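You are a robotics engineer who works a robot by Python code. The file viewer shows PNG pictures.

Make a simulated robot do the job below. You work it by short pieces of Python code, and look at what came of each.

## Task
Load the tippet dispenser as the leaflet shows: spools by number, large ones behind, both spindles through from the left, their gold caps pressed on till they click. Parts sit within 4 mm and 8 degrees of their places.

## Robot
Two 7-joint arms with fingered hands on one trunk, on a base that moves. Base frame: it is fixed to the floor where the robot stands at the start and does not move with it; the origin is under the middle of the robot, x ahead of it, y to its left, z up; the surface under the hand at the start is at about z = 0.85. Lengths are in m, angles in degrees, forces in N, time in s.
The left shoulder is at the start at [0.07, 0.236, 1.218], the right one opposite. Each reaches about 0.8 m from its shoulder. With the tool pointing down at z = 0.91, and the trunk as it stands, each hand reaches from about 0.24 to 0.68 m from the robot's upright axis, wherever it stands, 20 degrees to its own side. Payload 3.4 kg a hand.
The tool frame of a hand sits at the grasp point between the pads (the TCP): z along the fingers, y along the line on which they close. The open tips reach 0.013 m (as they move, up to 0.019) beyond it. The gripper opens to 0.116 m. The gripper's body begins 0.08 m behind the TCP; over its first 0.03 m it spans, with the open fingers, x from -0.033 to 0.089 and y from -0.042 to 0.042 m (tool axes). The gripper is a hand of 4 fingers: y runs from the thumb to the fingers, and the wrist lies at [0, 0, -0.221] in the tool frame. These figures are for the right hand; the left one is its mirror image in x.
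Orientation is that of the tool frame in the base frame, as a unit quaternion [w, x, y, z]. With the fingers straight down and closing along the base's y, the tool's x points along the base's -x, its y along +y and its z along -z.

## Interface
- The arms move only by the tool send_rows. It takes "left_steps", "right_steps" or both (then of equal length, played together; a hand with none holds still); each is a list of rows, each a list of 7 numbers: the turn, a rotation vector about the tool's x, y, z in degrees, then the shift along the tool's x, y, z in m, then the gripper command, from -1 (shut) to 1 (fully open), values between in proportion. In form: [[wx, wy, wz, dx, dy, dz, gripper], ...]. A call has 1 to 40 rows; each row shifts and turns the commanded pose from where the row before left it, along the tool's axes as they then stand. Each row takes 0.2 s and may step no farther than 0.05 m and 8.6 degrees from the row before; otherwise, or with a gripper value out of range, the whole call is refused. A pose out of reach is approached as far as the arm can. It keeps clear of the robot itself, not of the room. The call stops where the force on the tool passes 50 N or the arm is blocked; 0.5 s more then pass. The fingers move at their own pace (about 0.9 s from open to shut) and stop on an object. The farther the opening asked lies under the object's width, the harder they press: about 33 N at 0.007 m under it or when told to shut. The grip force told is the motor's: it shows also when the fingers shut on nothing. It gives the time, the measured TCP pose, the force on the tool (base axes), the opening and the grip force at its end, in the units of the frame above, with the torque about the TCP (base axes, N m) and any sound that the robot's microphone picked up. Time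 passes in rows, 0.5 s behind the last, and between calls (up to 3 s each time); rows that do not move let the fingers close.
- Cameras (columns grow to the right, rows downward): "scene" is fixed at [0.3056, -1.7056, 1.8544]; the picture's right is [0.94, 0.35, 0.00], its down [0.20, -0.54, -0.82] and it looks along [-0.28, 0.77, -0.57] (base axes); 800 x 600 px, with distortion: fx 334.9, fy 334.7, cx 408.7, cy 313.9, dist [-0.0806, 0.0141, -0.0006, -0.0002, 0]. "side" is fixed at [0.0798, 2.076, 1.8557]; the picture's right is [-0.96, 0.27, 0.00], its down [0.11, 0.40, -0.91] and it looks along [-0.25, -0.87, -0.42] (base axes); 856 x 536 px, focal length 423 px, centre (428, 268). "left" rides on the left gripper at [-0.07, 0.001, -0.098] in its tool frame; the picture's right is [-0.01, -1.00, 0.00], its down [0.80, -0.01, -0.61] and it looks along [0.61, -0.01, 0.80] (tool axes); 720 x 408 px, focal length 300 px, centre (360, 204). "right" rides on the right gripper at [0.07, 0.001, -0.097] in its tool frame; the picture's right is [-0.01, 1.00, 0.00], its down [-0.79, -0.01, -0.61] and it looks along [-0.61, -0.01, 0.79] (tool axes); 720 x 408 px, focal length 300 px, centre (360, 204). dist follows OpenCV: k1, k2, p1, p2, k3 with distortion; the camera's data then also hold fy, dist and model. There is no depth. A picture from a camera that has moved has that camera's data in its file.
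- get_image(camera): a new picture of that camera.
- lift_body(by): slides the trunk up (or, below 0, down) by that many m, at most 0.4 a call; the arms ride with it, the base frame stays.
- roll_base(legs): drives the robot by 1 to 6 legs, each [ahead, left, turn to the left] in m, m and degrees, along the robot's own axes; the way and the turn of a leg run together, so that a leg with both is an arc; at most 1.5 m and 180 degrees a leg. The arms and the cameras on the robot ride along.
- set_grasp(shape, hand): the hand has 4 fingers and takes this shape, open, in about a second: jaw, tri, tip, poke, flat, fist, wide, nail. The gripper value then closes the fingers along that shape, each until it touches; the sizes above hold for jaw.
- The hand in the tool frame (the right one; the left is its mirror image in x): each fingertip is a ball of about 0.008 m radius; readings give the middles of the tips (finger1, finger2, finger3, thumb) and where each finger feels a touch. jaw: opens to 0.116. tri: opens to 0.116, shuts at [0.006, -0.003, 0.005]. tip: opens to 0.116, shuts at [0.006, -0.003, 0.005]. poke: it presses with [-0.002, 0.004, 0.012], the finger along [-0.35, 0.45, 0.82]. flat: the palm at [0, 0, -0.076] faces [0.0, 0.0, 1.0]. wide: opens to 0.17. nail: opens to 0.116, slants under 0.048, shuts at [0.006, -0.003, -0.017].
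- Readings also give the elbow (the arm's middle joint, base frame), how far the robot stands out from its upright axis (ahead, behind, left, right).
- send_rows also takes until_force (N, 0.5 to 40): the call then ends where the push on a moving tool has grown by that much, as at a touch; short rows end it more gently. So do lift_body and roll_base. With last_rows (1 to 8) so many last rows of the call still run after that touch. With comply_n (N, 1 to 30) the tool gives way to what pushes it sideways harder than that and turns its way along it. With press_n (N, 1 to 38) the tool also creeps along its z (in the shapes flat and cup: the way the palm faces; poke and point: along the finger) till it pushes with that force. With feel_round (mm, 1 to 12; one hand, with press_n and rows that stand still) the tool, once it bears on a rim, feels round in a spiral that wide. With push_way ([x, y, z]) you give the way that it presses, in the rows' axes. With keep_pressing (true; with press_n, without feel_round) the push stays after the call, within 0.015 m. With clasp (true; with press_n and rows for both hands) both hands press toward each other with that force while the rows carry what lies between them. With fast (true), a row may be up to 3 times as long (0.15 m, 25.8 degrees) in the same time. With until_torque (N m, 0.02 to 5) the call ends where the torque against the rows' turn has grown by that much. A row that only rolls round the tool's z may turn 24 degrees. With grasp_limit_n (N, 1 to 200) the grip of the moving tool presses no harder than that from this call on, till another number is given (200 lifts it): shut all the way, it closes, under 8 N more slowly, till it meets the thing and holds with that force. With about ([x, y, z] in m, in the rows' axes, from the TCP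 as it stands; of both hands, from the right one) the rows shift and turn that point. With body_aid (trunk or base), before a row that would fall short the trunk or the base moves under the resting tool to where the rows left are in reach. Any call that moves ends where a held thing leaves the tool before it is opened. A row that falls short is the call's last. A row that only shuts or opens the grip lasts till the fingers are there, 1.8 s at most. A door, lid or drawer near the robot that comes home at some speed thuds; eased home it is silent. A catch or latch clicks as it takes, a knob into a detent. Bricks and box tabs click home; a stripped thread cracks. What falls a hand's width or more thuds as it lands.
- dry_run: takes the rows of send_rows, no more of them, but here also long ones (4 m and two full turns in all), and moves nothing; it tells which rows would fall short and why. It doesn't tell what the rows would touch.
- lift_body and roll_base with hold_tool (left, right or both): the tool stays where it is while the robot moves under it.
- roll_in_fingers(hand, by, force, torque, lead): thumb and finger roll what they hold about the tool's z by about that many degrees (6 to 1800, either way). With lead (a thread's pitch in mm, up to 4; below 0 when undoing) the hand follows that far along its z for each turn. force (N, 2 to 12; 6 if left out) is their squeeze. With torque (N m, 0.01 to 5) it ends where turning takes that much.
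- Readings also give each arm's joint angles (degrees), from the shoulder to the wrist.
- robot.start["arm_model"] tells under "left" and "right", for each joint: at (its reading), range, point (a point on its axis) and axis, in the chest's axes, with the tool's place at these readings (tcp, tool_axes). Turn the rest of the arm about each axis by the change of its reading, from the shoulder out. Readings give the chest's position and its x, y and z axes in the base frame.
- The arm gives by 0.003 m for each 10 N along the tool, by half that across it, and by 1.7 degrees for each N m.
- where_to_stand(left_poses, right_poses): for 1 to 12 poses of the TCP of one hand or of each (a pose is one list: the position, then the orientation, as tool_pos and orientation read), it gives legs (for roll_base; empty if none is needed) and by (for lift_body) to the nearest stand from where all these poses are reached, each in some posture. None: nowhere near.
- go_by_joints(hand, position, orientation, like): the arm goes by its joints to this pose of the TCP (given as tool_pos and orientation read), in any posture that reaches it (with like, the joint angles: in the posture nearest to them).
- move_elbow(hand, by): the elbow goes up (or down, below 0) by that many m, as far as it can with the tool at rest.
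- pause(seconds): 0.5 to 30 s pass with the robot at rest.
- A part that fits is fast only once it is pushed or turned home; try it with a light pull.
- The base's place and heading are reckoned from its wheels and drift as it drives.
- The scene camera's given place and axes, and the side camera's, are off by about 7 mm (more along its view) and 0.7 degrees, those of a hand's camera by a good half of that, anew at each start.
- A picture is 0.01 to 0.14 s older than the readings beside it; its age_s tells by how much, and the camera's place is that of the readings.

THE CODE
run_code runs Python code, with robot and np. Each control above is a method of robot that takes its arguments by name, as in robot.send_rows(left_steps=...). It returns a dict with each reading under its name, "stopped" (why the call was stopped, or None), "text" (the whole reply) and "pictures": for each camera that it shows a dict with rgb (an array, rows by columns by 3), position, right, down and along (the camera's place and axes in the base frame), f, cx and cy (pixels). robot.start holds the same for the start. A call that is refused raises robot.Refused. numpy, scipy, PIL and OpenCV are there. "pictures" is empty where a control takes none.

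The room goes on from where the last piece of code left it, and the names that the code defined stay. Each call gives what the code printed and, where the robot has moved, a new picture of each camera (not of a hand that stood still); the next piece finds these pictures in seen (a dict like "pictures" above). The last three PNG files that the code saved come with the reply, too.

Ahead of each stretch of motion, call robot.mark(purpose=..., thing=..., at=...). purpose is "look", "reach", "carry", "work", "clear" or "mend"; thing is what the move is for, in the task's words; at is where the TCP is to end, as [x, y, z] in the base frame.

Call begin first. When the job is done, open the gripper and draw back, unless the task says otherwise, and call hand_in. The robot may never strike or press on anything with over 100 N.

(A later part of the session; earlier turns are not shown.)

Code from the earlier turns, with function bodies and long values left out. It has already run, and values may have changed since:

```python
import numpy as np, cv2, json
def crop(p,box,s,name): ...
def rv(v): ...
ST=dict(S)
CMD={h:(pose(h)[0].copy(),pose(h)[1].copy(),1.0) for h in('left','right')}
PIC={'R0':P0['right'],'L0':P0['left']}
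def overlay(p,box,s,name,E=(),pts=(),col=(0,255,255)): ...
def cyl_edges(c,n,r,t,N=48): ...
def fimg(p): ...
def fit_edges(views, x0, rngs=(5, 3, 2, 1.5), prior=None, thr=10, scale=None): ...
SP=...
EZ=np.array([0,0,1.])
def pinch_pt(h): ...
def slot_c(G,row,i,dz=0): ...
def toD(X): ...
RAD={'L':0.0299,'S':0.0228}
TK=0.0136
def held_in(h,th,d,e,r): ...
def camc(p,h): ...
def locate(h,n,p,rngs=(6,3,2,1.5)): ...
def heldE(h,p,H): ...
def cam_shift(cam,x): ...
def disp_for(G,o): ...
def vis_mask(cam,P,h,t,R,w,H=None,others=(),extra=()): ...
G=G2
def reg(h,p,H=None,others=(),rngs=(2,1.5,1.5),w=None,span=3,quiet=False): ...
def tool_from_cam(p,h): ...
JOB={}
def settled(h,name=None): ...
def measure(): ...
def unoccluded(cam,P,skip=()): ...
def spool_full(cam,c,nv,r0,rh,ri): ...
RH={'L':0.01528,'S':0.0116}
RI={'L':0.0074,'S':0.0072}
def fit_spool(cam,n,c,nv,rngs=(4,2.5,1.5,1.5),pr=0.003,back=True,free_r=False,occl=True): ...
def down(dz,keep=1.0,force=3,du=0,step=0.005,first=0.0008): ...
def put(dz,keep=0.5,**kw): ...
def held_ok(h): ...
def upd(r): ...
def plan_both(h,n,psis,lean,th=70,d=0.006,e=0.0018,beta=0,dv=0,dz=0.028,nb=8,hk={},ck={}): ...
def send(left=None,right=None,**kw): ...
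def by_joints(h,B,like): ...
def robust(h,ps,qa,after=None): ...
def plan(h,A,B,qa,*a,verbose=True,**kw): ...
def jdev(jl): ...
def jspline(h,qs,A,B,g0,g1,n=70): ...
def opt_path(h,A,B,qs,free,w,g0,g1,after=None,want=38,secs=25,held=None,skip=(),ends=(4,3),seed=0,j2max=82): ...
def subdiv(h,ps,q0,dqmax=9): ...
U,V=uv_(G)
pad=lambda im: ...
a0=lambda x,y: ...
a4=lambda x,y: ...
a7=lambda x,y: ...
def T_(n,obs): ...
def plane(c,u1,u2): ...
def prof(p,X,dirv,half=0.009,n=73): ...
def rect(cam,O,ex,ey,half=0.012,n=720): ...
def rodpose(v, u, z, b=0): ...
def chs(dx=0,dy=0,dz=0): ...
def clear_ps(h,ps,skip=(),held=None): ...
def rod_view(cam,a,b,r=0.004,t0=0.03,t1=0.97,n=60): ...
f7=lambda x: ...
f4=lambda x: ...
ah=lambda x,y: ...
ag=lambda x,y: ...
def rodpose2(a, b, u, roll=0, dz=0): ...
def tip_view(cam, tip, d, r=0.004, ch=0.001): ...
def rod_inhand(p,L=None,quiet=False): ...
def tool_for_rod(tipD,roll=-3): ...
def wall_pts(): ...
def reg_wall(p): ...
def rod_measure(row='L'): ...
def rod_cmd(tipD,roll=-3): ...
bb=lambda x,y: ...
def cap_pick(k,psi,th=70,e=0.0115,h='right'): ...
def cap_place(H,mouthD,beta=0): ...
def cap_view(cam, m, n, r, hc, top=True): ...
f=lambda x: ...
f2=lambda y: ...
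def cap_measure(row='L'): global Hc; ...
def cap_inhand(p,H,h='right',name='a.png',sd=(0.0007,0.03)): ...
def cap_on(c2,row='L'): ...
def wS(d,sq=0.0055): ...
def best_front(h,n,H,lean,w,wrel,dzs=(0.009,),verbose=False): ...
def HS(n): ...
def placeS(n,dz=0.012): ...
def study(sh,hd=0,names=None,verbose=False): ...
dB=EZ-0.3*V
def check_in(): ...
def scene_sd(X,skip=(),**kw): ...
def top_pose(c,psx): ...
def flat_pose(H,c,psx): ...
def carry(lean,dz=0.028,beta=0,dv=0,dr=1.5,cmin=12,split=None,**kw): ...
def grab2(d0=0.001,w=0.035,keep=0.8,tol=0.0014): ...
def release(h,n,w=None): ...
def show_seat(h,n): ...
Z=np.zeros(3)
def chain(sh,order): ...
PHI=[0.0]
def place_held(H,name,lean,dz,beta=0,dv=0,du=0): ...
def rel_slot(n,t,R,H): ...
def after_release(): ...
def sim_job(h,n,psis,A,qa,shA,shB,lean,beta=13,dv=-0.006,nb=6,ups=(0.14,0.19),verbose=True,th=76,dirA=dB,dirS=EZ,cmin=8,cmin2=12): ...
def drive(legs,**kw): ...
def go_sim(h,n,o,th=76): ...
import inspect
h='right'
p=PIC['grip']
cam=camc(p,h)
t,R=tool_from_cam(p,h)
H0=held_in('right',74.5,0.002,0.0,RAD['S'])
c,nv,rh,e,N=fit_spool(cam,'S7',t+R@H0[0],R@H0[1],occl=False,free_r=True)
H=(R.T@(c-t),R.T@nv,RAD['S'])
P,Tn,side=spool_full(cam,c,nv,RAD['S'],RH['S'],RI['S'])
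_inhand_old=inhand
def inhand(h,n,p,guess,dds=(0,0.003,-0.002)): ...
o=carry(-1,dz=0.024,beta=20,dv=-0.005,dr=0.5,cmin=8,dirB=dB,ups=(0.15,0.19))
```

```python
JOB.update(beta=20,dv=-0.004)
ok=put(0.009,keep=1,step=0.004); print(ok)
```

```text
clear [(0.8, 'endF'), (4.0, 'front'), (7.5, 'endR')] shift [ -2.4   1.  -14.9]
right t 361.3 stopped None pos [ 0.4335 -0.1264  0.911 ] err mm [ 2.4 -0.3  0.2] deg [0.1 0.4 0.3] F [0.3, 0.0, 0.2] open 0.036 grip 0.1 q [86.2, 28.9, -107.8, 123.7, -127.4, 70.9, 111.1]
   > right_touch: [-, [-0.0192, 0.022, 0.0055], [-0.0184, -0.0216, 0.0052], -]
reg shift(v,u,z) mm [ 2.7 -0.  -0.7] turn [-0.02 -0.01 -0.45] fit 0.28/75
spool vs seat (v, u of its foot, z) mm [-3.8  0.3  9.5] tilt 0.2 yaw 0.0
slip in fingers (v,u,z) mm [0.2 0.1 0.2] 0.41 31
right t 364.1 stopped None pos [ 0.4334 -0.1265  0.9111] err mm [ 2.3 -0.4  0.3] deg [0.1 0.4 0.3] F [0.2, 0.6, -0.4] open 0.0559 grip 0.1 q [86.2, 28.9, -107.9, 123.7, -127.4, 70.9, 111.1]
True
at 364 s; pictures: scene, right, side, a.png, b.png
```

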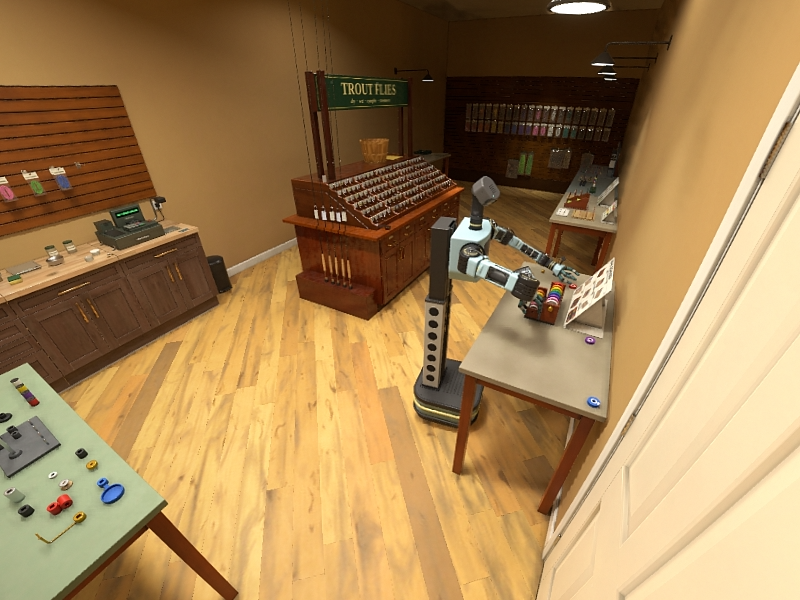

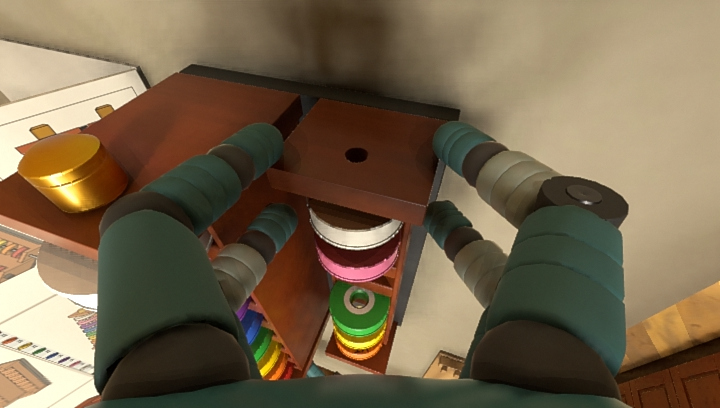

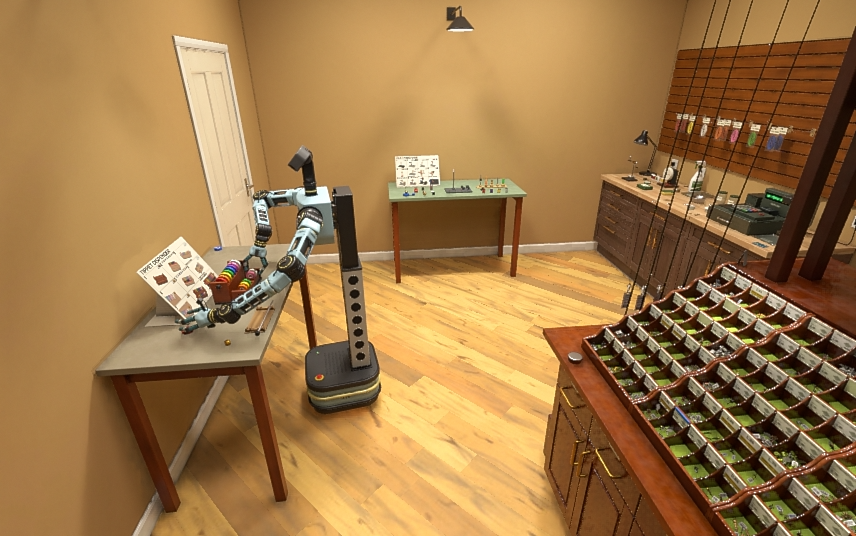

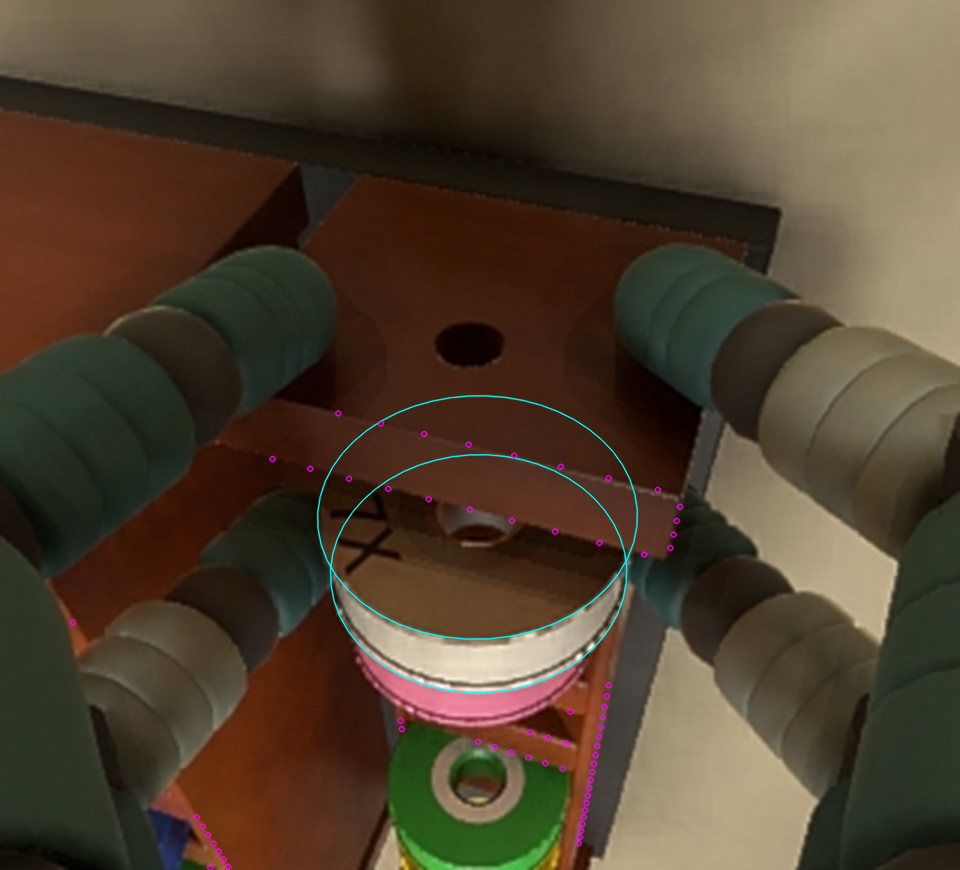

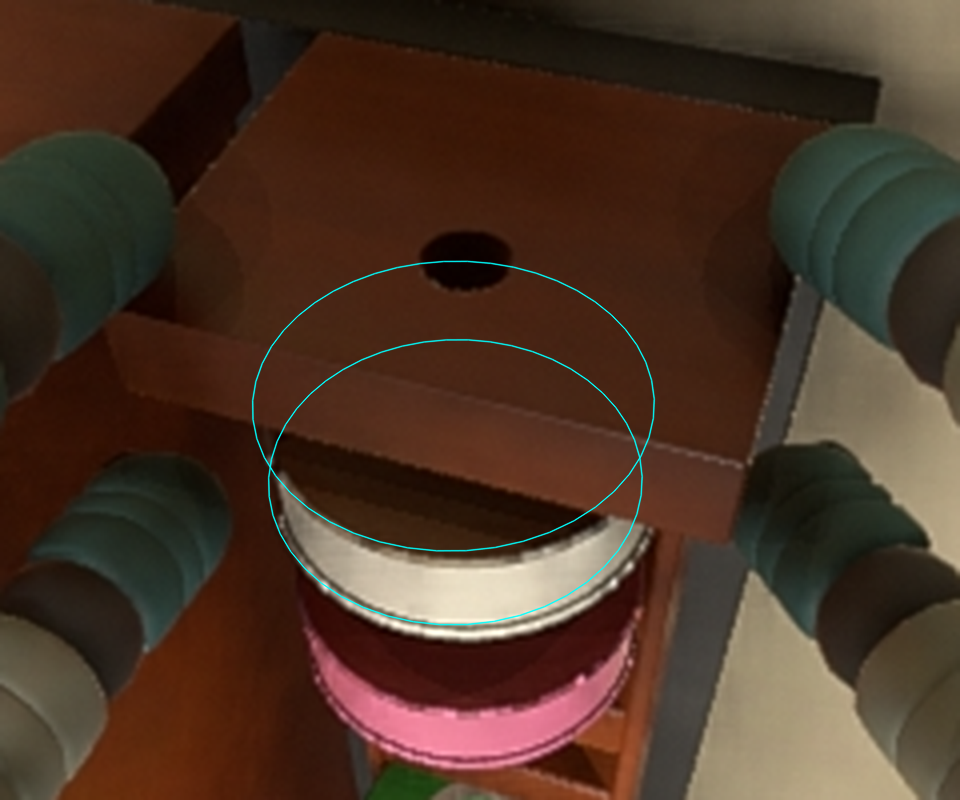

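```python
PHI[0]=4
o4=sim_job('right','S4',(-15,-5),CMD['right'],ST['right_joint angles'],Z,Z,-1,beta=13.5,dv=-0.007,nb=8,dirA=EZ-0.3*V,cmin=6)
print([(round(x[0],1),x[1],x[2]['n'],x[3]['n']) for x in o4])
```

```text
S4 psi -15 (41.5, 'wall') go 37 m 14 j4 (23.1, 'endR') [ 39  51 -60  49 103  16  65] carry 38 m 22 j6 [ 68  12 -87 102  54 -86 -82] j2 79
   S4 psi -5 go 23 [  29   28   15   39  -78   26 -170] no carry
   S4 psi -5 (42.0, 'wall') go 36 m 14 j4 (25.2, 'endR') [ 47  51 -75  39  59  22 117] carry 37 m 31 j2 [  93    8 -110  102 -107   65  108] j2 76
   S4 psi -5 (42.0, 'wall') go 23 m 3 j5 (40.5, 'capRear') [  37   48  -50   39 -152  -17  -50] carry 23 m 2 j6 [  52    9  -73  102 -139   96   88] j2 91
[(np.float64(81.5), -5, 36, 37), (np.float64(83.4), -5, 23, 23), (np.float64(84.2), -15, 37, 38)]
at 364 s; pictures: none, as the robot has not moved
```

```python
o4b=sim_job('right','S4',(-25,5,15,25),CMD['right'],ST['right_joint angles'],Z,Z,-1,beta=13.5,dv=-0.007,nb=8,dirA=EZ-0.3*V,cmin=6)
print([(round(x[0],1),x[1],x[2]['n'],x[3]['n']) for x in o4b])
```

```text
S4 psi -25 (35.4, 'wall') go 38 m 13 j5 (19.7, 'table') [ 38  49 -57  52 135  25  33] carry 39 m 13 j5 [ 67  11 -86 102  53 -86 -83] j2 78
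[(np.float64(93.5), -25, 38, 39)]
at 364 s; pictures: none, as the robot has not moved
```

```python
go_sim('right','S4',o4[0]); print(ST['right_joint angles'])
```

```text
(3.8, 'endR', 2) (25.1, 'endR', 0)
right t 371.9 stopped None pos [ 0.6995 -0.6579  0.9074] err mm [ 2.7 -2.6  0.4] deg [0.1 0.3 0.1] F [0.2, -0.4, -0.3] open 0.0571 grip 0.0 q [42.5, 59.5, -66.5, 53.1, 64.8, 14.7, 106.1]
locate S4 [ 0.7018 -0.6543  0.8642  0.0106] was [ 0.705 -0.656] 0.54 49
[42.5, 59.5, -66.5, 53.1, 64.8, 14.7, 106.1]
at 372 s; pictures: scene, right, side, a.png
```

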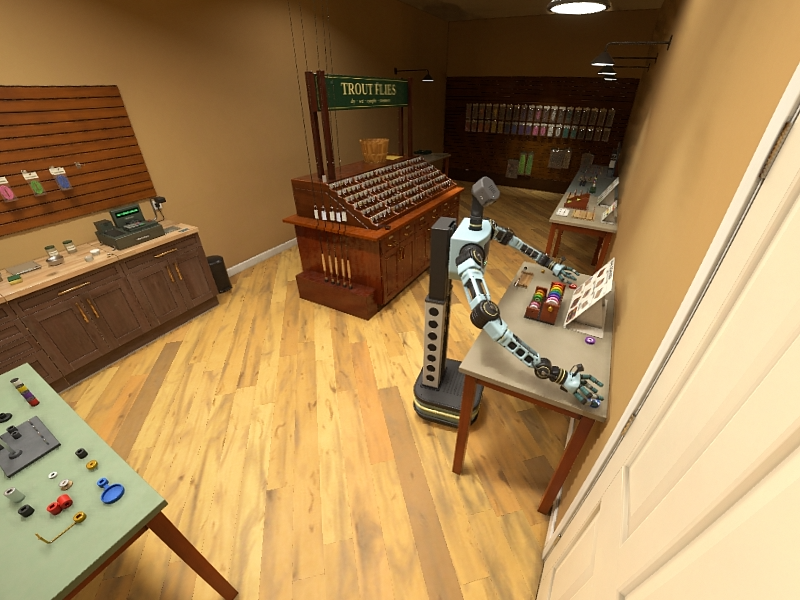

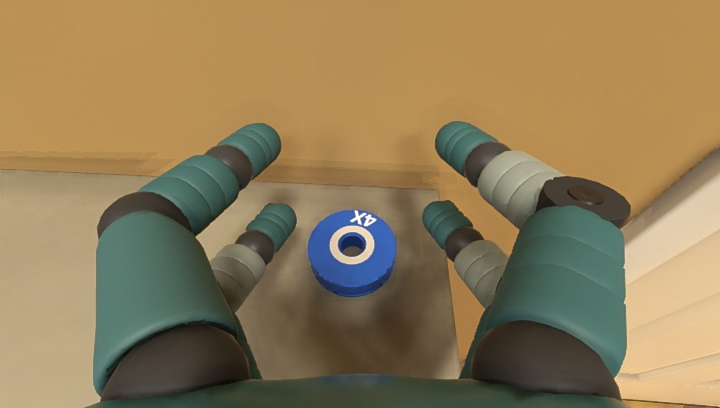

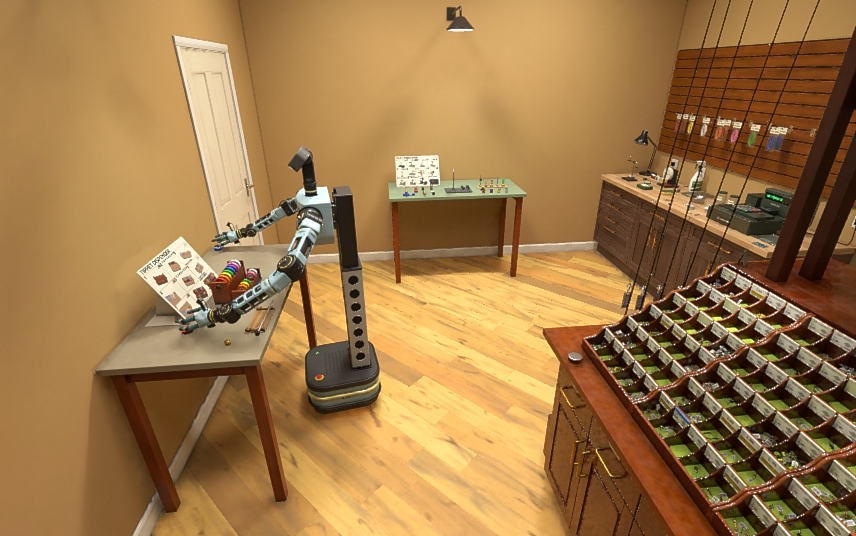

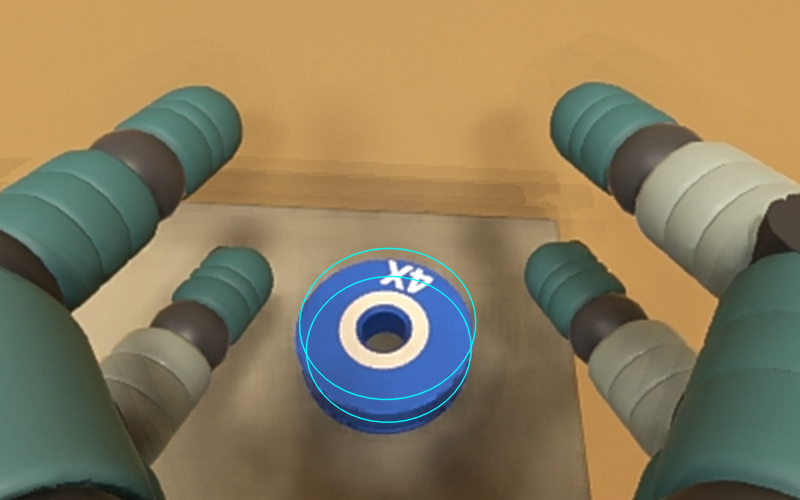

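```python
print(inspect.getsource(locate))
h='right'; p=settled(h,'hov'); cam=camc(p,h)
SP['S4']=(0.698,-0.6535)
x=locate(h,'S4',p); print(x)
overlay(cam,(260,160,460,330),4,'a.png',cyl_edges(x[:3]-[0,0,TK/2],EZ,RAD['S'],TK))
```

```text
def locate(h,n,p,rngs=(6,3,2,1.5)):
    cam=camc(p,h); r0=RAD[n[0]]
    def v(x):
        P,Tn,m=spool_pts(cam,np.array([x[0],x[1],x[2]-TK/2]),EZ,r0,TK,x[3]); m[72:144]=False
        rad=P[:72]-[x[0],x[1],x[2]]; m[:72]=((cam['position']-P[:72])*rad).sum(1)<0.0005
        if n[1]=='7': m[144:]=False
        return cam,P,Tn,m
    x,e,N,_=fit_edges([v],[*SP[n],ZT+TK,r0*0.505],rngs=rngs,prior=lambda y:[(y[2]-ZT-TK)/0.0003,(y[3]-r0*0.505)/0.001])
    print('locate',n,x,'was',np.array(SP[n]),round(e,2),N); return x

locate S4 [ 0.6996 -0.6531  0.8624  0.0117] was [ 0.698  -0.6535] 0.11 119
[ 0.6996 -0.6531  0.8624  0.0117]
at 372 s; pictures: a.png
```

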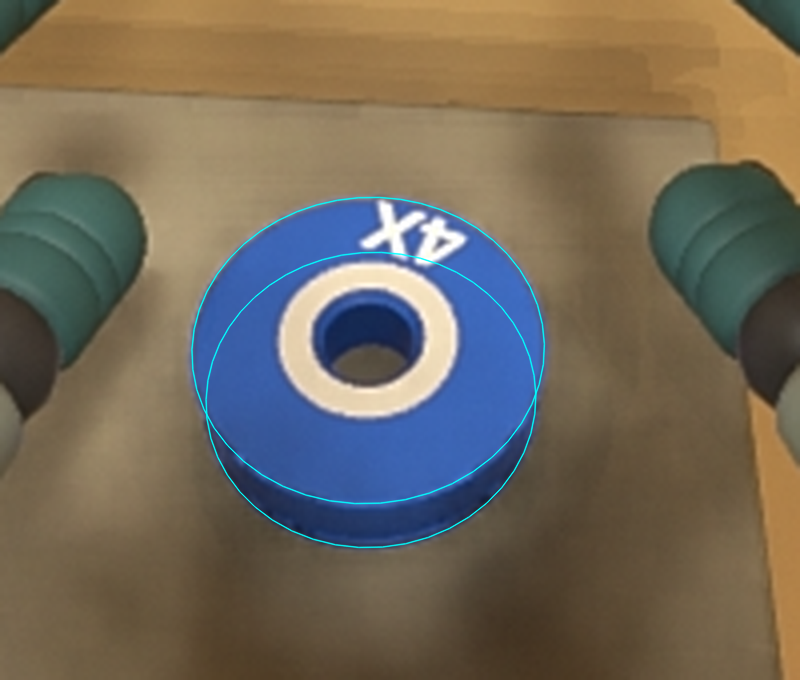

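```python
SP['S4']=tuple(x[:2]); grab2(d0=0.0016,w=0.035); print(held_ok('right'), ST['right_force on the tool'] if 'right_force on the tool' in ST else '')
```

```text
locate S4 [ 0.6996 -0.6531  0.8624  0.0117] was [ 0.6996 -0.6531] 0.11 119
hover true-aim mm [ 1.5 -1.2 -0.6]
right t 373.6 stopped None pos [ 0.6999 -0.6523  0.8793] err mm [ 2.7 -0.3  0.9] deg [0.1 0.4 0.1] F [-0.1, 0.3, 0.7] open 0.0571 grip 0.0 q [43.1, 54.4, -69.8, 45.4, 61.7, 18.8, 110.1]
in hand: th 76.3 side -0.1 d 0.2 e 1.7 y 0.4 fit 0.12/218
nudge [-1.3  0.1  0. ]
right t 375.1 stopped None pos [ 0.6976 -0.6531  0.88  ] err mm [ 1.7 -1.2  1.6] deg [-0.   0.3  0.2] F [0.0, -0.9, 1.2] open 0.0349 grip 0.0 q [42.4, 54.9, -69.0, 46.3, 62.3, 18.7, 109.1]
   > right_touch: [-, [-0.0175, 0.0217, 0.0055], [-0.0192, -0.022, 0.0052], -]
[[0.0194, 0.0237, 0.0047], [-0.0188, 0.0293, 0.0045], [-0.0191, -0.0288, 0.0051], [0.0188, -0.025, 0.0048]]
in hand: th 76.4 side 0.1 d 2.5 e 1.7 y 0.8 fit 0.11/219
True
at 375 s; pictures: scene, right, side, a.png
```

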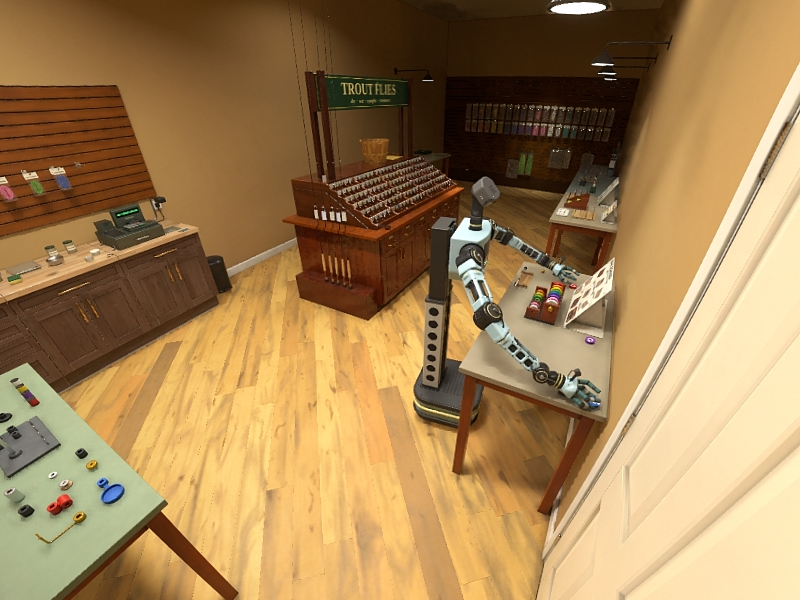

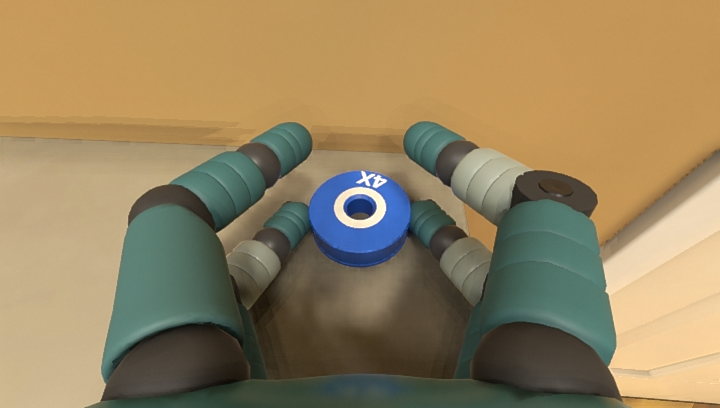

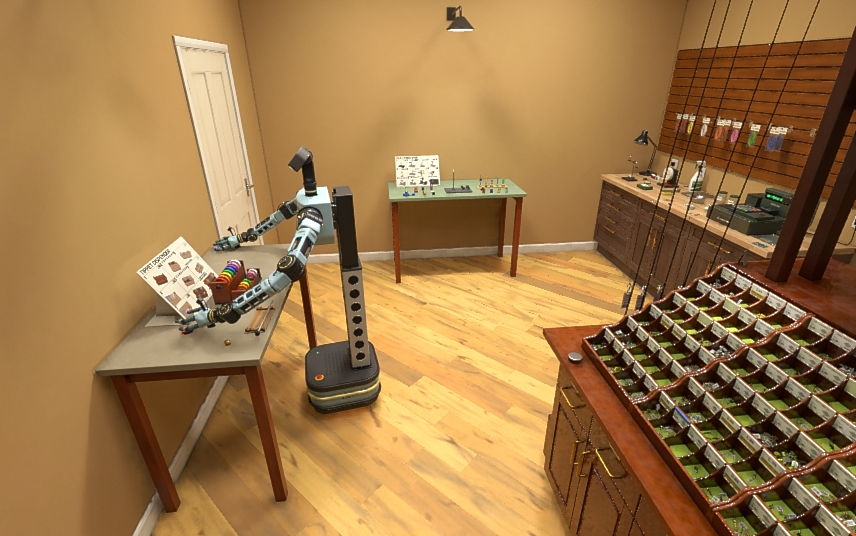

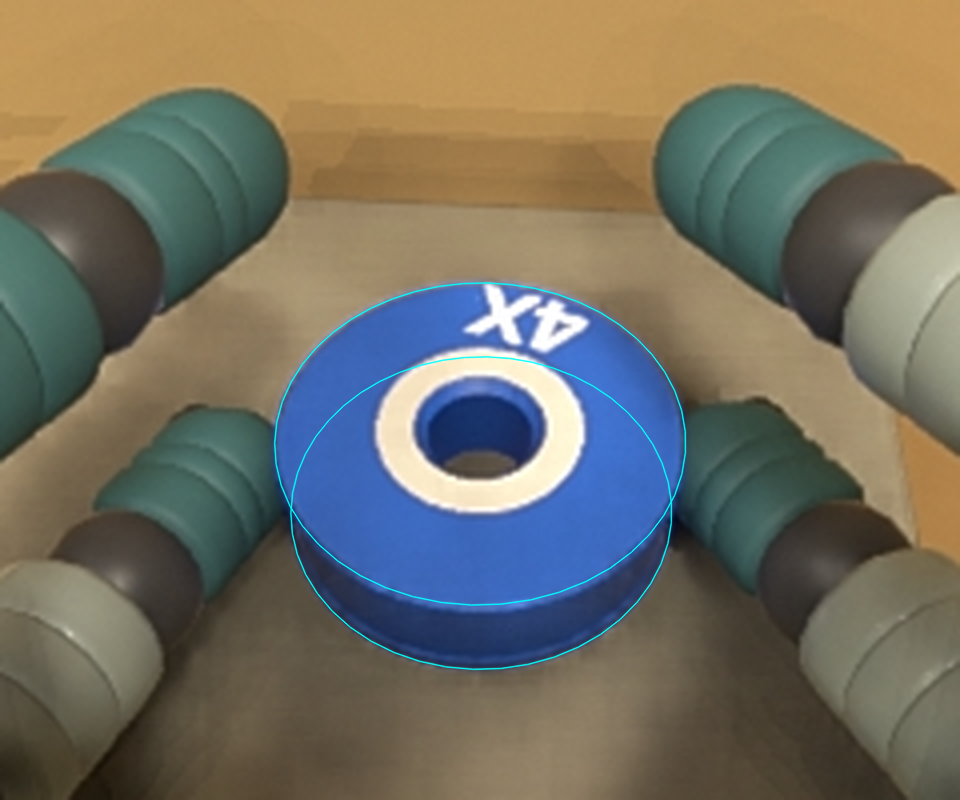

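```python
PHI[0]=4.5
o=carry(-1,dz=0.024,beta=13.5,dv=-0.007,dr=0.5,cmin=14,dirB=dB,dirA=EZ-0.15*V,ups=(0.14,0.19),nb=6)
print(o, ST['right_joint angles'])
```

```text
n 37 m 32 j2 rob (np.float64(0.0), 29, 15, 20) (-1.6, 'table') (30.4, 'endR') up 0.19 [  90    9 -104  103 -109   71  106]
   n 37 m 32 j2 rob (np.float64(0.0), 29, 15, 20) (-1.6, 'table') (30.5, 'endR') up 0.19 [  91    9 -104  103 -108   71  106]
right t 384.4 stopped None pos [ 0.4487 -0.0387  0.9309] err mm [2.2 0.  1.6] deg [-0.3  0.1  0.3] F [-0.6, 0.0, 0.0] open 0.0349 grip 0.1 q [91.7, 8.9, -104.9, 103.0, -107.5, 70.6, 106.0]
   > right_touch: [-, [-0.0191, 0.021, 0.0044], [-0.0185, -0.0224, 0.0049], -]
in hand: th 76.1 side -0.1 d 2.6 e 2.1 y 0.8 fit 0.10/217
reg shift(v,u,z) mm [0.1 0.4 0. ] turn [ 0.21 -0.3   0.24] fit 0.35/75
spool vs seat (v, u of its foot, z) mm [-6.6  0.2 23.8] tilt -5.3 yaw -0.5
true-aim (v,u,z) [0.6 0.2 0.1]
[-0.0066  0.0002  0.0238] [91.7, 8.9, -104.9, 103.0, -107.5, 70.6, 106.0]
at 384 s; pictures: scene, right, side, a.png
```

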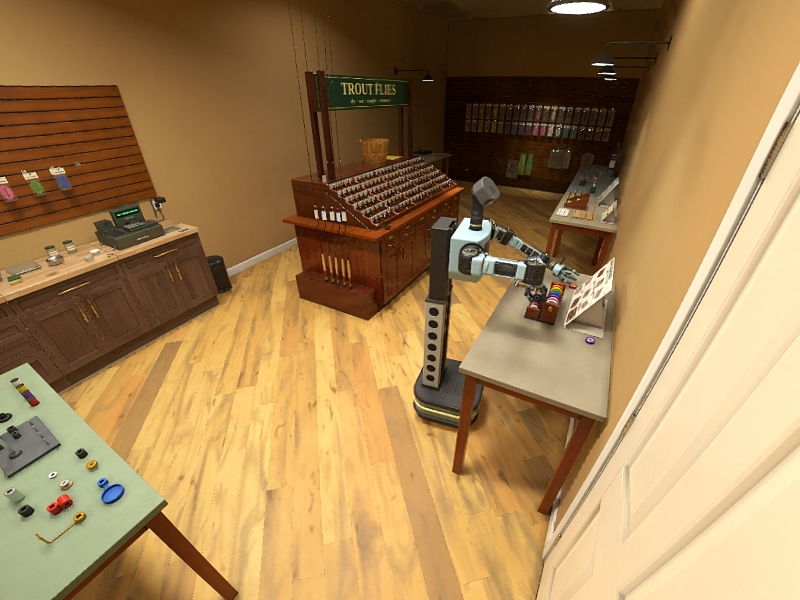

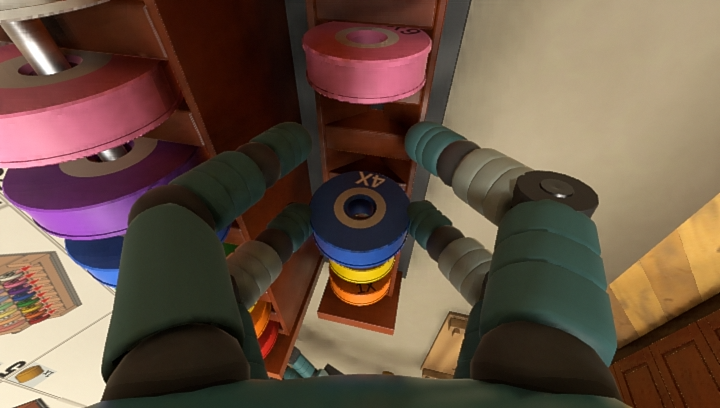

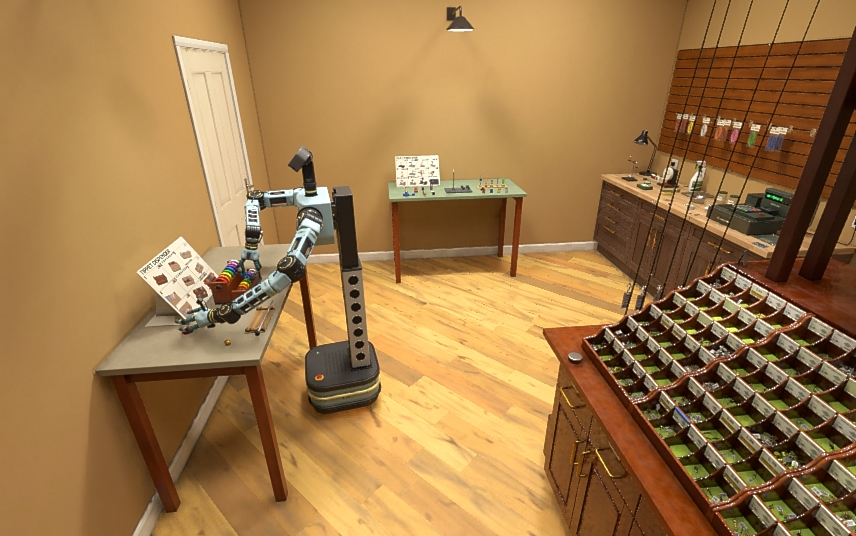

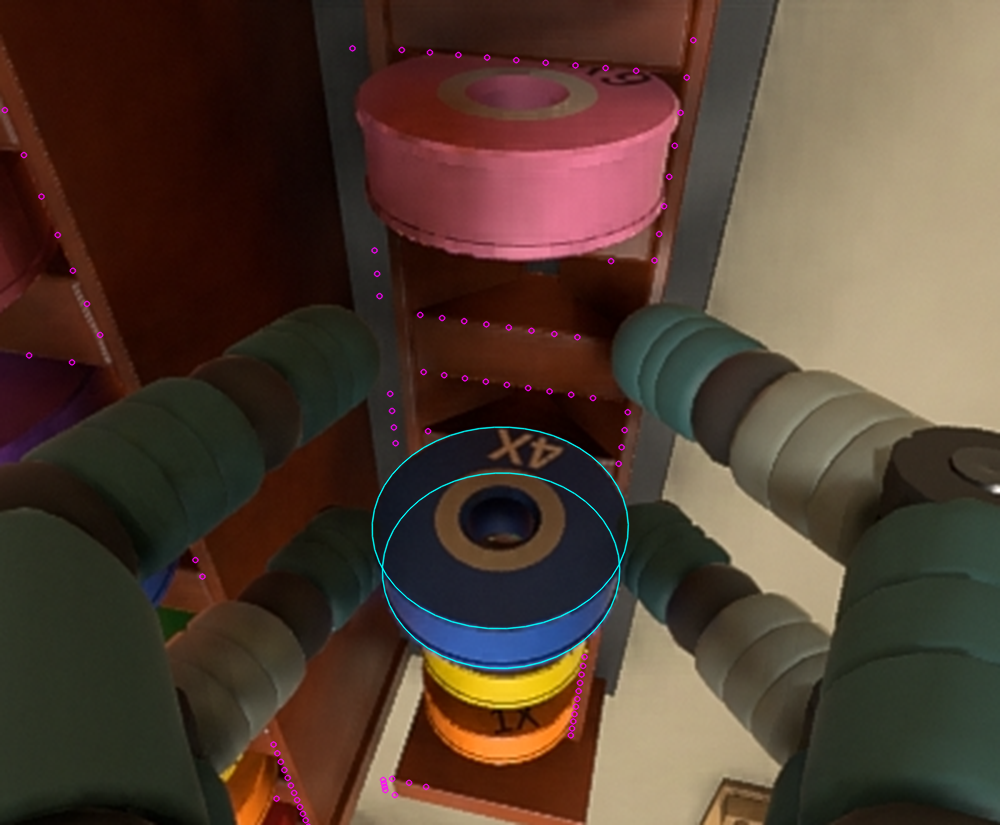

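```python
def reg_from(h,p,d,H=None,rngs=(2,1.5,1.5)):
    cam=camc(p,h); fimg(cam); t,R=tool_from_cam(p,h); P,T=disp_for(G,cam['position']); ok=vis_mask(cam,P,h,t,R,ST[h+'_opening'],H,()); P,T=P[ok],T[ok]
    x,e,N,_=fit_edges([lambda x:(cam_shift(cam,x),P,T,np.ones(len(P),bool))],np.r_[d,0,0,0],rngs=rngs,thr=7,prior=lambda y:np.r_[(y[:3]-d)/0.001,y[3:]/0.1]*0.5,scale=np.r_[[1e-3]*3,[0.3]*3])
    c2=cam_shift(cam,x); Rr=rv(x[3:]); t2=c2['position']+Rr@(t-cam['position']); R2=Rr@R
    print('reg shift(v,u,z) mm',np.round((toD(t2)-toD(t))*1e3,1),'turn',np.round(x[3:],2),'fit %.2f/%d of %d'%(e,N,len(P))); return c2,t2,R2,P
p=PIC['pre']
for dv_ in (-0.003,-0.002,0.001,0.002,0.003): c2,t2,R2,Pv=reg_from('right',p,V*dv_,JOB['H'])
c2,t2,R2,Pv=reg_from('right',p,V*0.0025,JOB['H']); H=JOB['H']
overlay(c2,(160,0,560,330),2.5,'a.png',cyl_edges(slot_c(G,'S',6,-0.001),U,RAD['S'],TK),Pv)
```

```text
reg shift(v,u,z) mm [-2.7  0.5  0.3] turn [-0.03 -0.02  0.07] fit 0.40/55 of 99
reg shift(v,u,z) mm [-1.1  0.4  0.3] turn [ 0.08 -0.51 -0.03] fit 0.36/72 of 99
reg shift(v,u,z) mm [0.2 0.4 0. ] turn [ 0.24 -0.21  0.27] fit 0.34/75 of 99
reg shift(v,u,z) mm [3.  0.4 0.7] turn [ 0.05 -0.01 -0.05] fit 0.22/96 of 99
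reg shift(v,u,z) mm [3.1 0.4 0.7] turn [ 0.06 -0.02 -0.03] fit 0.19/97 of 99
reg shift(v,u,z) mm [3.  0.4 0.7] turn [ 0.04 -0.02 -0.05] fit 0.22/97 of 99
at 384 s; pictures: a.png
```

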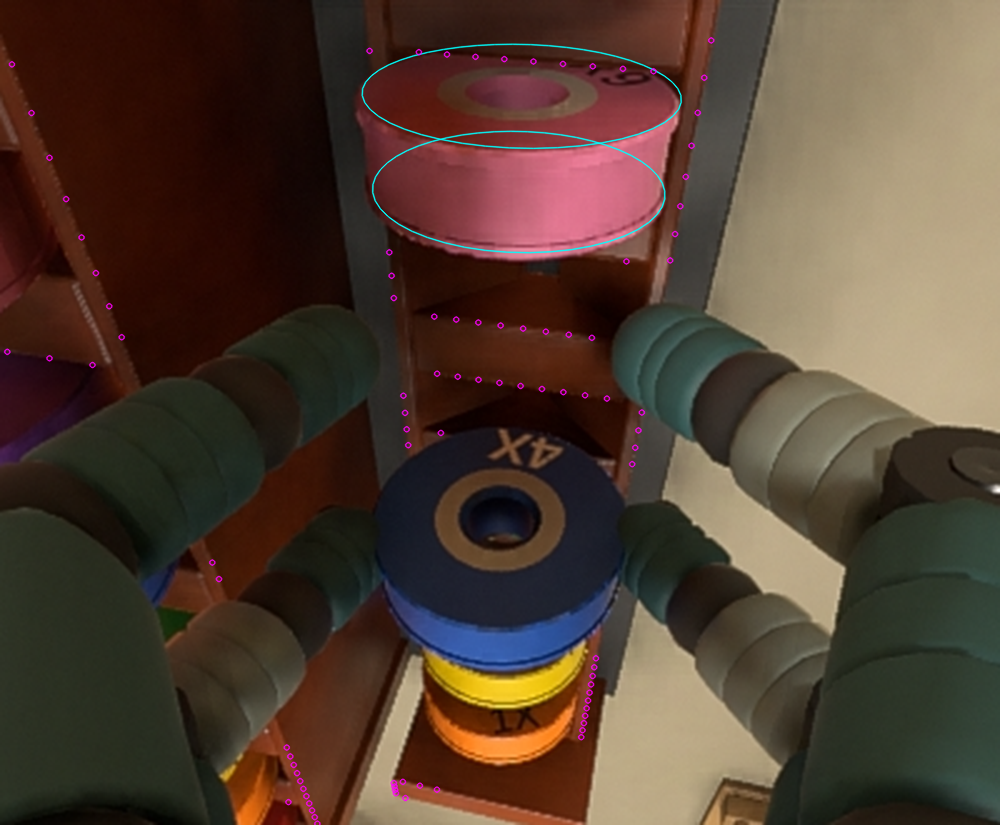

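```python
_reg_old=reg
def reg(h,p,H=None,others=(),rngs=(2,1.5,1.5),w=None,span=3,quiet=False):
    cam=camc(p,h); fimg(cam); t,R=tool_from_cam(p,h); P,T=disp_for(G,cam['position']); w=ST[h+'_opening'] if w is None else w
    ok=vis_mask(cam,P,h,t,R,w,H,others); P,T=P[ok],T[ok]; best=None
    _,t0,_,_=_reg_old(h,p,H,others,rngs,w,span,True); d0=t0-t
    for d in [d0]+[d0-V*(d0@V)+V*a for a in (-0.003,-0.0015,0,0.0015,0.003,0.0045)]:
        x,e,N,_=fit_edges([lambda x:(cam_shift(cam,x),P,T,np.ones(len(P),bool))],np.r_[d,0,0,0],rngs=rngs,thr=7,prior=lambda y:np.r_[(y[:3]-d)/0.001,y[3:]/0.1]*0.5,scale=np.r_[[1e-3]*3,[0.3]*3])
        sc=N*(1-0.6*e)
        if best is None or sc>best[0]: best=(sc,x,e,N)
    _,x,e,N=best; c2=cam_shift(cam,x); Rr=rv(x[3:]); t2=c2['position']+Rr@(t-cam['position']); R2=Rr@R
    if not quiet: print('reg shift(v,u,z) mm',np.round((toD(t2)-toD(t))*1e3,1),'turn',np.round(x[3:],2),'fit %.2f/%d of %d'%(e,N,len(P)))
    return c2,t2,R2,P
measure()
JOB.update(beta=12.5,dv=-0.0055); ok=put(0.009,keep=1,step=0.004); print(ok)
```

```text
in hand: th 76.2 side -0.1 d 2.6 e 2.1 y 0.8 fit 0.10/217
reg shift(v,u,z) mm [3.1 0.3 0.7] turn [ 0.06 -0.01 -0.03] fit 0.18/98 of 99
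spool vs seat (v, u of its foot, z) mm [-3.5  0.1 24.4] tilt -5.4 yaw -0.2
true-aim (v,u,z) [3.5 0.2 0.7]
clear [(3.6, 'front'), (6.9, 'pS6'), (9.1, 'rear')] shift [ -2.   -0.5 -15.8]
right t 385.9 stopped None pos [ 0.446  -0.0399  0.9142] err mm [ 1.5 -1.   0.6] deg [-0.  -0.   0.1] F [0.2, 1.5, 0.3] open 0.0349 grip 0.1 q [89.7, 9.6, -106.1, 103.0, -109.4, 68.4, 106.8]
   > right_touch: [-, [-0.0193, 0.0225, 0.0055], [-0.0192, -0.0211, 0.0046], -]
reg shift(v,u,z) mm [1.5 1.  0.2] turn [-0.01 -0.09 -0.13] fit 0.16/74 of 79
spool vs seat (v, u of its foot, z) mm [-5.8 -0.6  8.6] tilt -4.4 yaw 0.2
slip in fingers (v,u,z) mm [-0. -0. -0.] 0.17 117
right t 388.8 stopped None pos [ 0.4459 -0.0401  0.9143] err mm [ 1.4 -1.2  0.7] deg [-0.  -0.   0.1] F [-0.2, -0.6, -0.2] open 0.0557 grip 0.0 q [89.7, 9.6, -106.1, 103.0, -109.4, 68.4, 106.8]
True
at 389 s; pictures: scene, right, side, a.png, b.png
```

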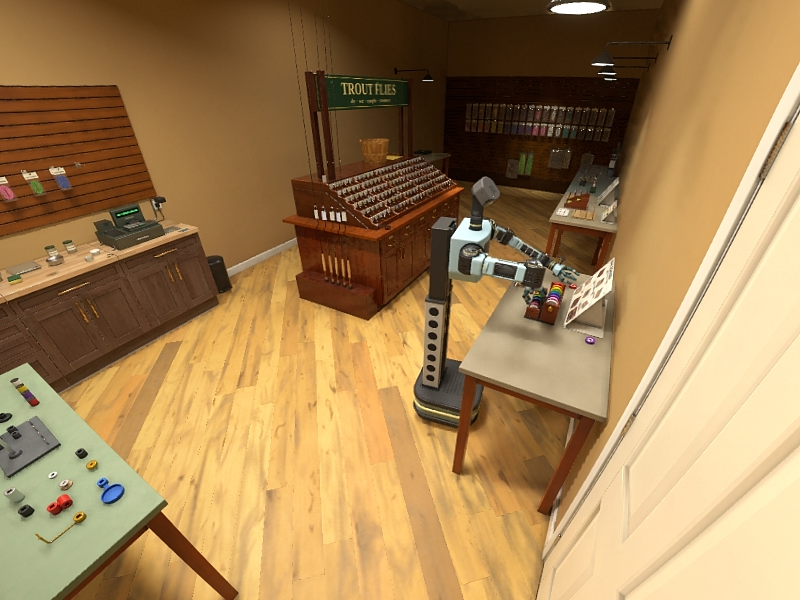

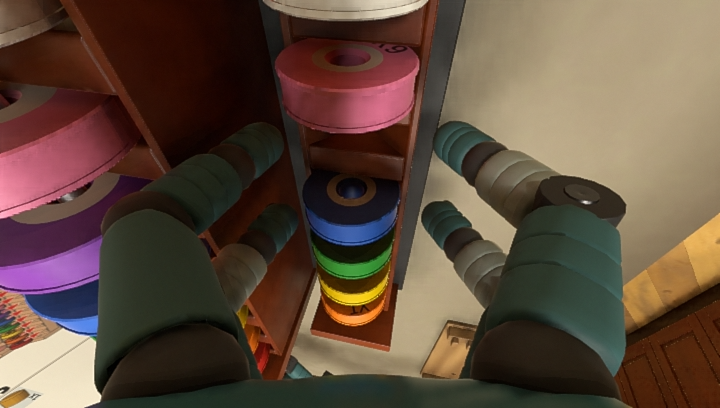

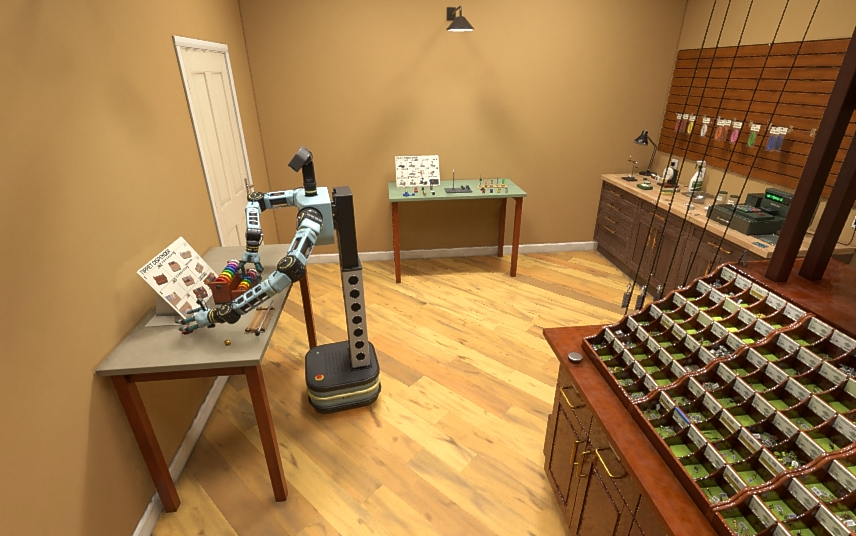

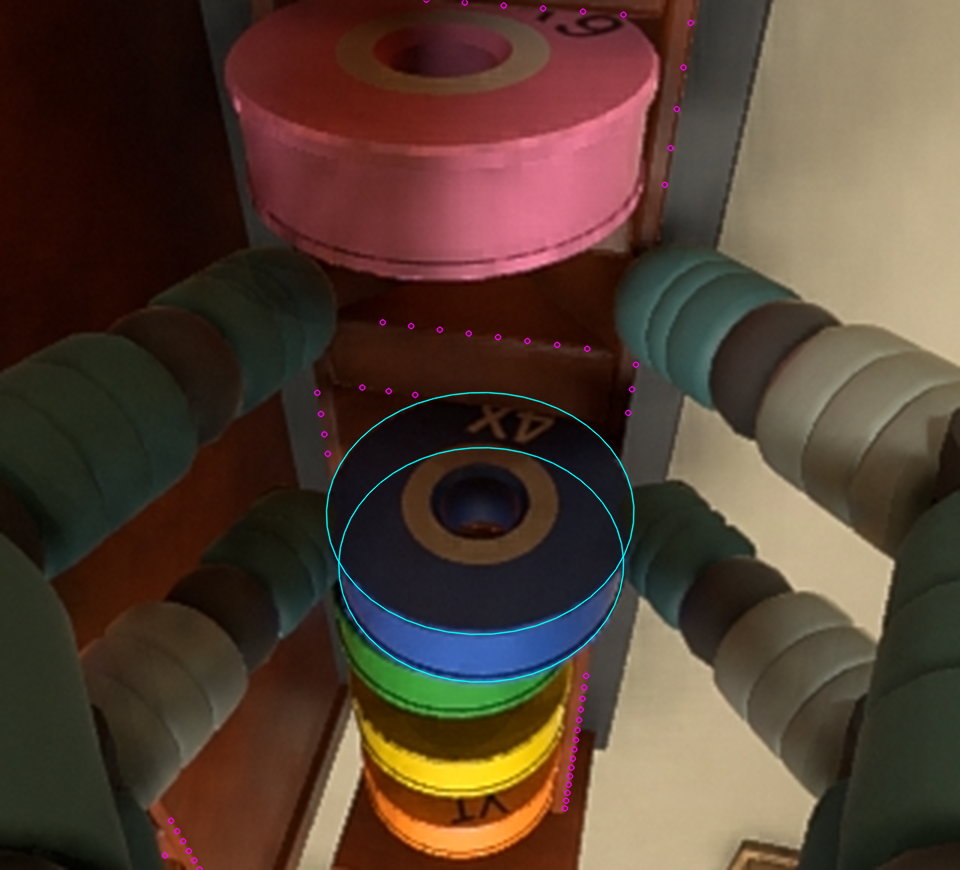

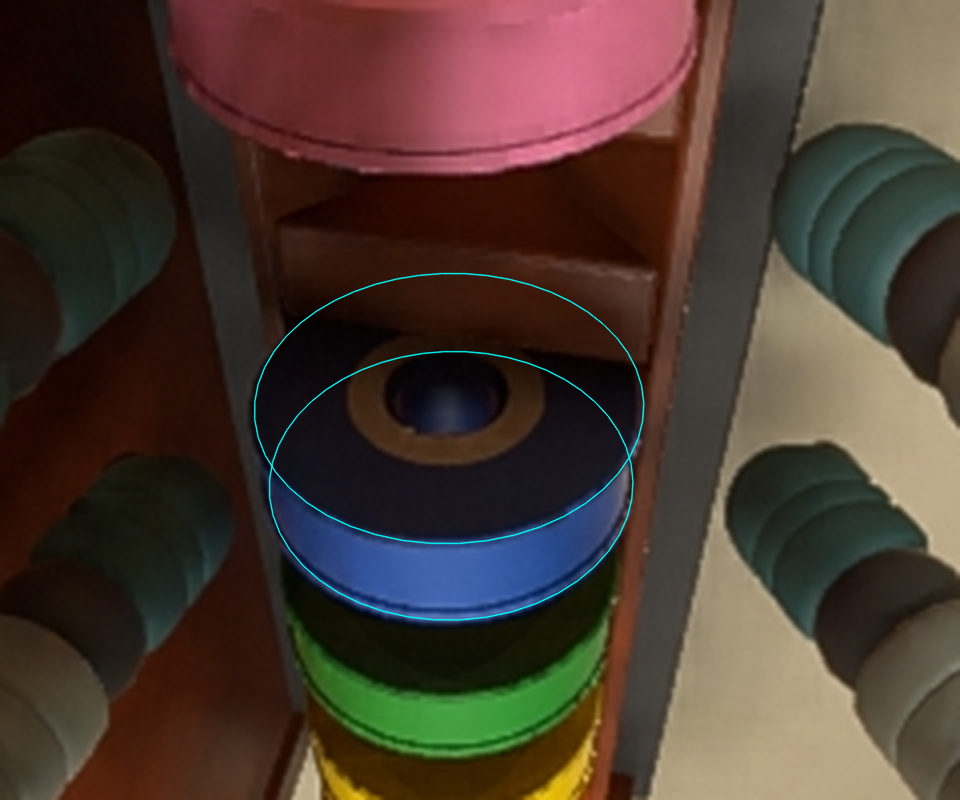

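```python
PHI[0]=8
dS=EZ-0.8*U-0.3*V
o5=sim_job('right','S5',(10,20,30,40),CMD['right'],ST['right_joint angles'],Z,Z,-1,beta=15.5,dv=-0.003,nb=8,dirA=dB,dirS=dS,cmin=6,cmin2=6)
print([(round(x[0],1),x[1],x[2]['n'],x[3]['n']) for x in o5])
```

```text
   S5 psi 10 (18.7, 'stand') go 36 m 22 j2 (30.0, 'pL6') [ 16  -1 -11  73  -1 -13  94] carry 37 m 22 j2 [  77   14  -95  107 -121   84  102] j2 62
   S5 psi 20 (21.6, 'stand') go 35 m 33 j2 (30.3, 'pL6') [ 24  19 -33  71   9  -8 110] carry 35 m 29 j6 [  83   13 -100  107 -117   80  104] j2 63
   S5 psi 20 (21.6, 'stand') go 35 m 33 j2 (28.4, 'pL7') [ 21  13 -24  71  33 -10  77] carry 34 m 21 j4 [ 80  14 -98 107  62 -81 -77] j2 62
   S5 psi 30 (25.5, 'stand') go 27 m 19 j5 (32.8, 'pL6') [  40   32  -61   66 -138   -4  -79] carry 23 m 3 j6 [  51   11  -73  107 -141  101   87] j2 69
   S5 psi 30 (25.5, 'stand') go 34 m 33 j2 (30.4, 'pL6') [ 38  31 -58  66  18   3 121] carry 34 m 32 j4 [  93   11 -109  107 -110   71  108] j2 61
   S5 psi 30 (25.5, 'stand') go 35 m 33 j2 (26.7, 'pL7') [ 41  32 -64  66  56   5  89] carry 34 m 27 j3 [ 105    5 -120  107 -101   59  111] j2 60
   S5 psi 30 (25.5, 'stand') go 36 m 33 j2 (24.2, 'pL7') [ 29  24 -38  66 101 -10  23] carry 34 m 20 j6 [ 73  14 -91 107  56 -87 -80] j2 53
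   S5 psi 40 (30.2, 'stand') go 26 m 15 j5 (35.6, 'pL6') [  58   34  -91   57 -142  -20  -56] carry 24 m 16 j4 [  73   14  -92  107 -123   87  100] j2 69
   S5 psi 40 (30.2, 'stand') go 33 m 22 j7 (31.4, 'pL6') [ 50  33 -75  57  11  18 140] carry 33 m 31 j7 [  98    9 -113  107 -106   66  110] j2 59
   S5 psi 40 go 26 [  31   20  -29   57  -70   28 -170] no carry
[(np.float64(61.6), 40, 26, 24), (np.float64(67.8), 30, 27, 23), (69.9, 40, 33, 33), (71.9, 30, 34, 34), (72.9, 30, 35, 34), (np.float64(73.2), 20, 35, 34), (73.9, 20, 35, 35), (np.float64(77.2), 10, 36, 37), (np.float64(81.4), 30, 36, 34)]
at 389 s; pictures: none, as the robot has not moved
```

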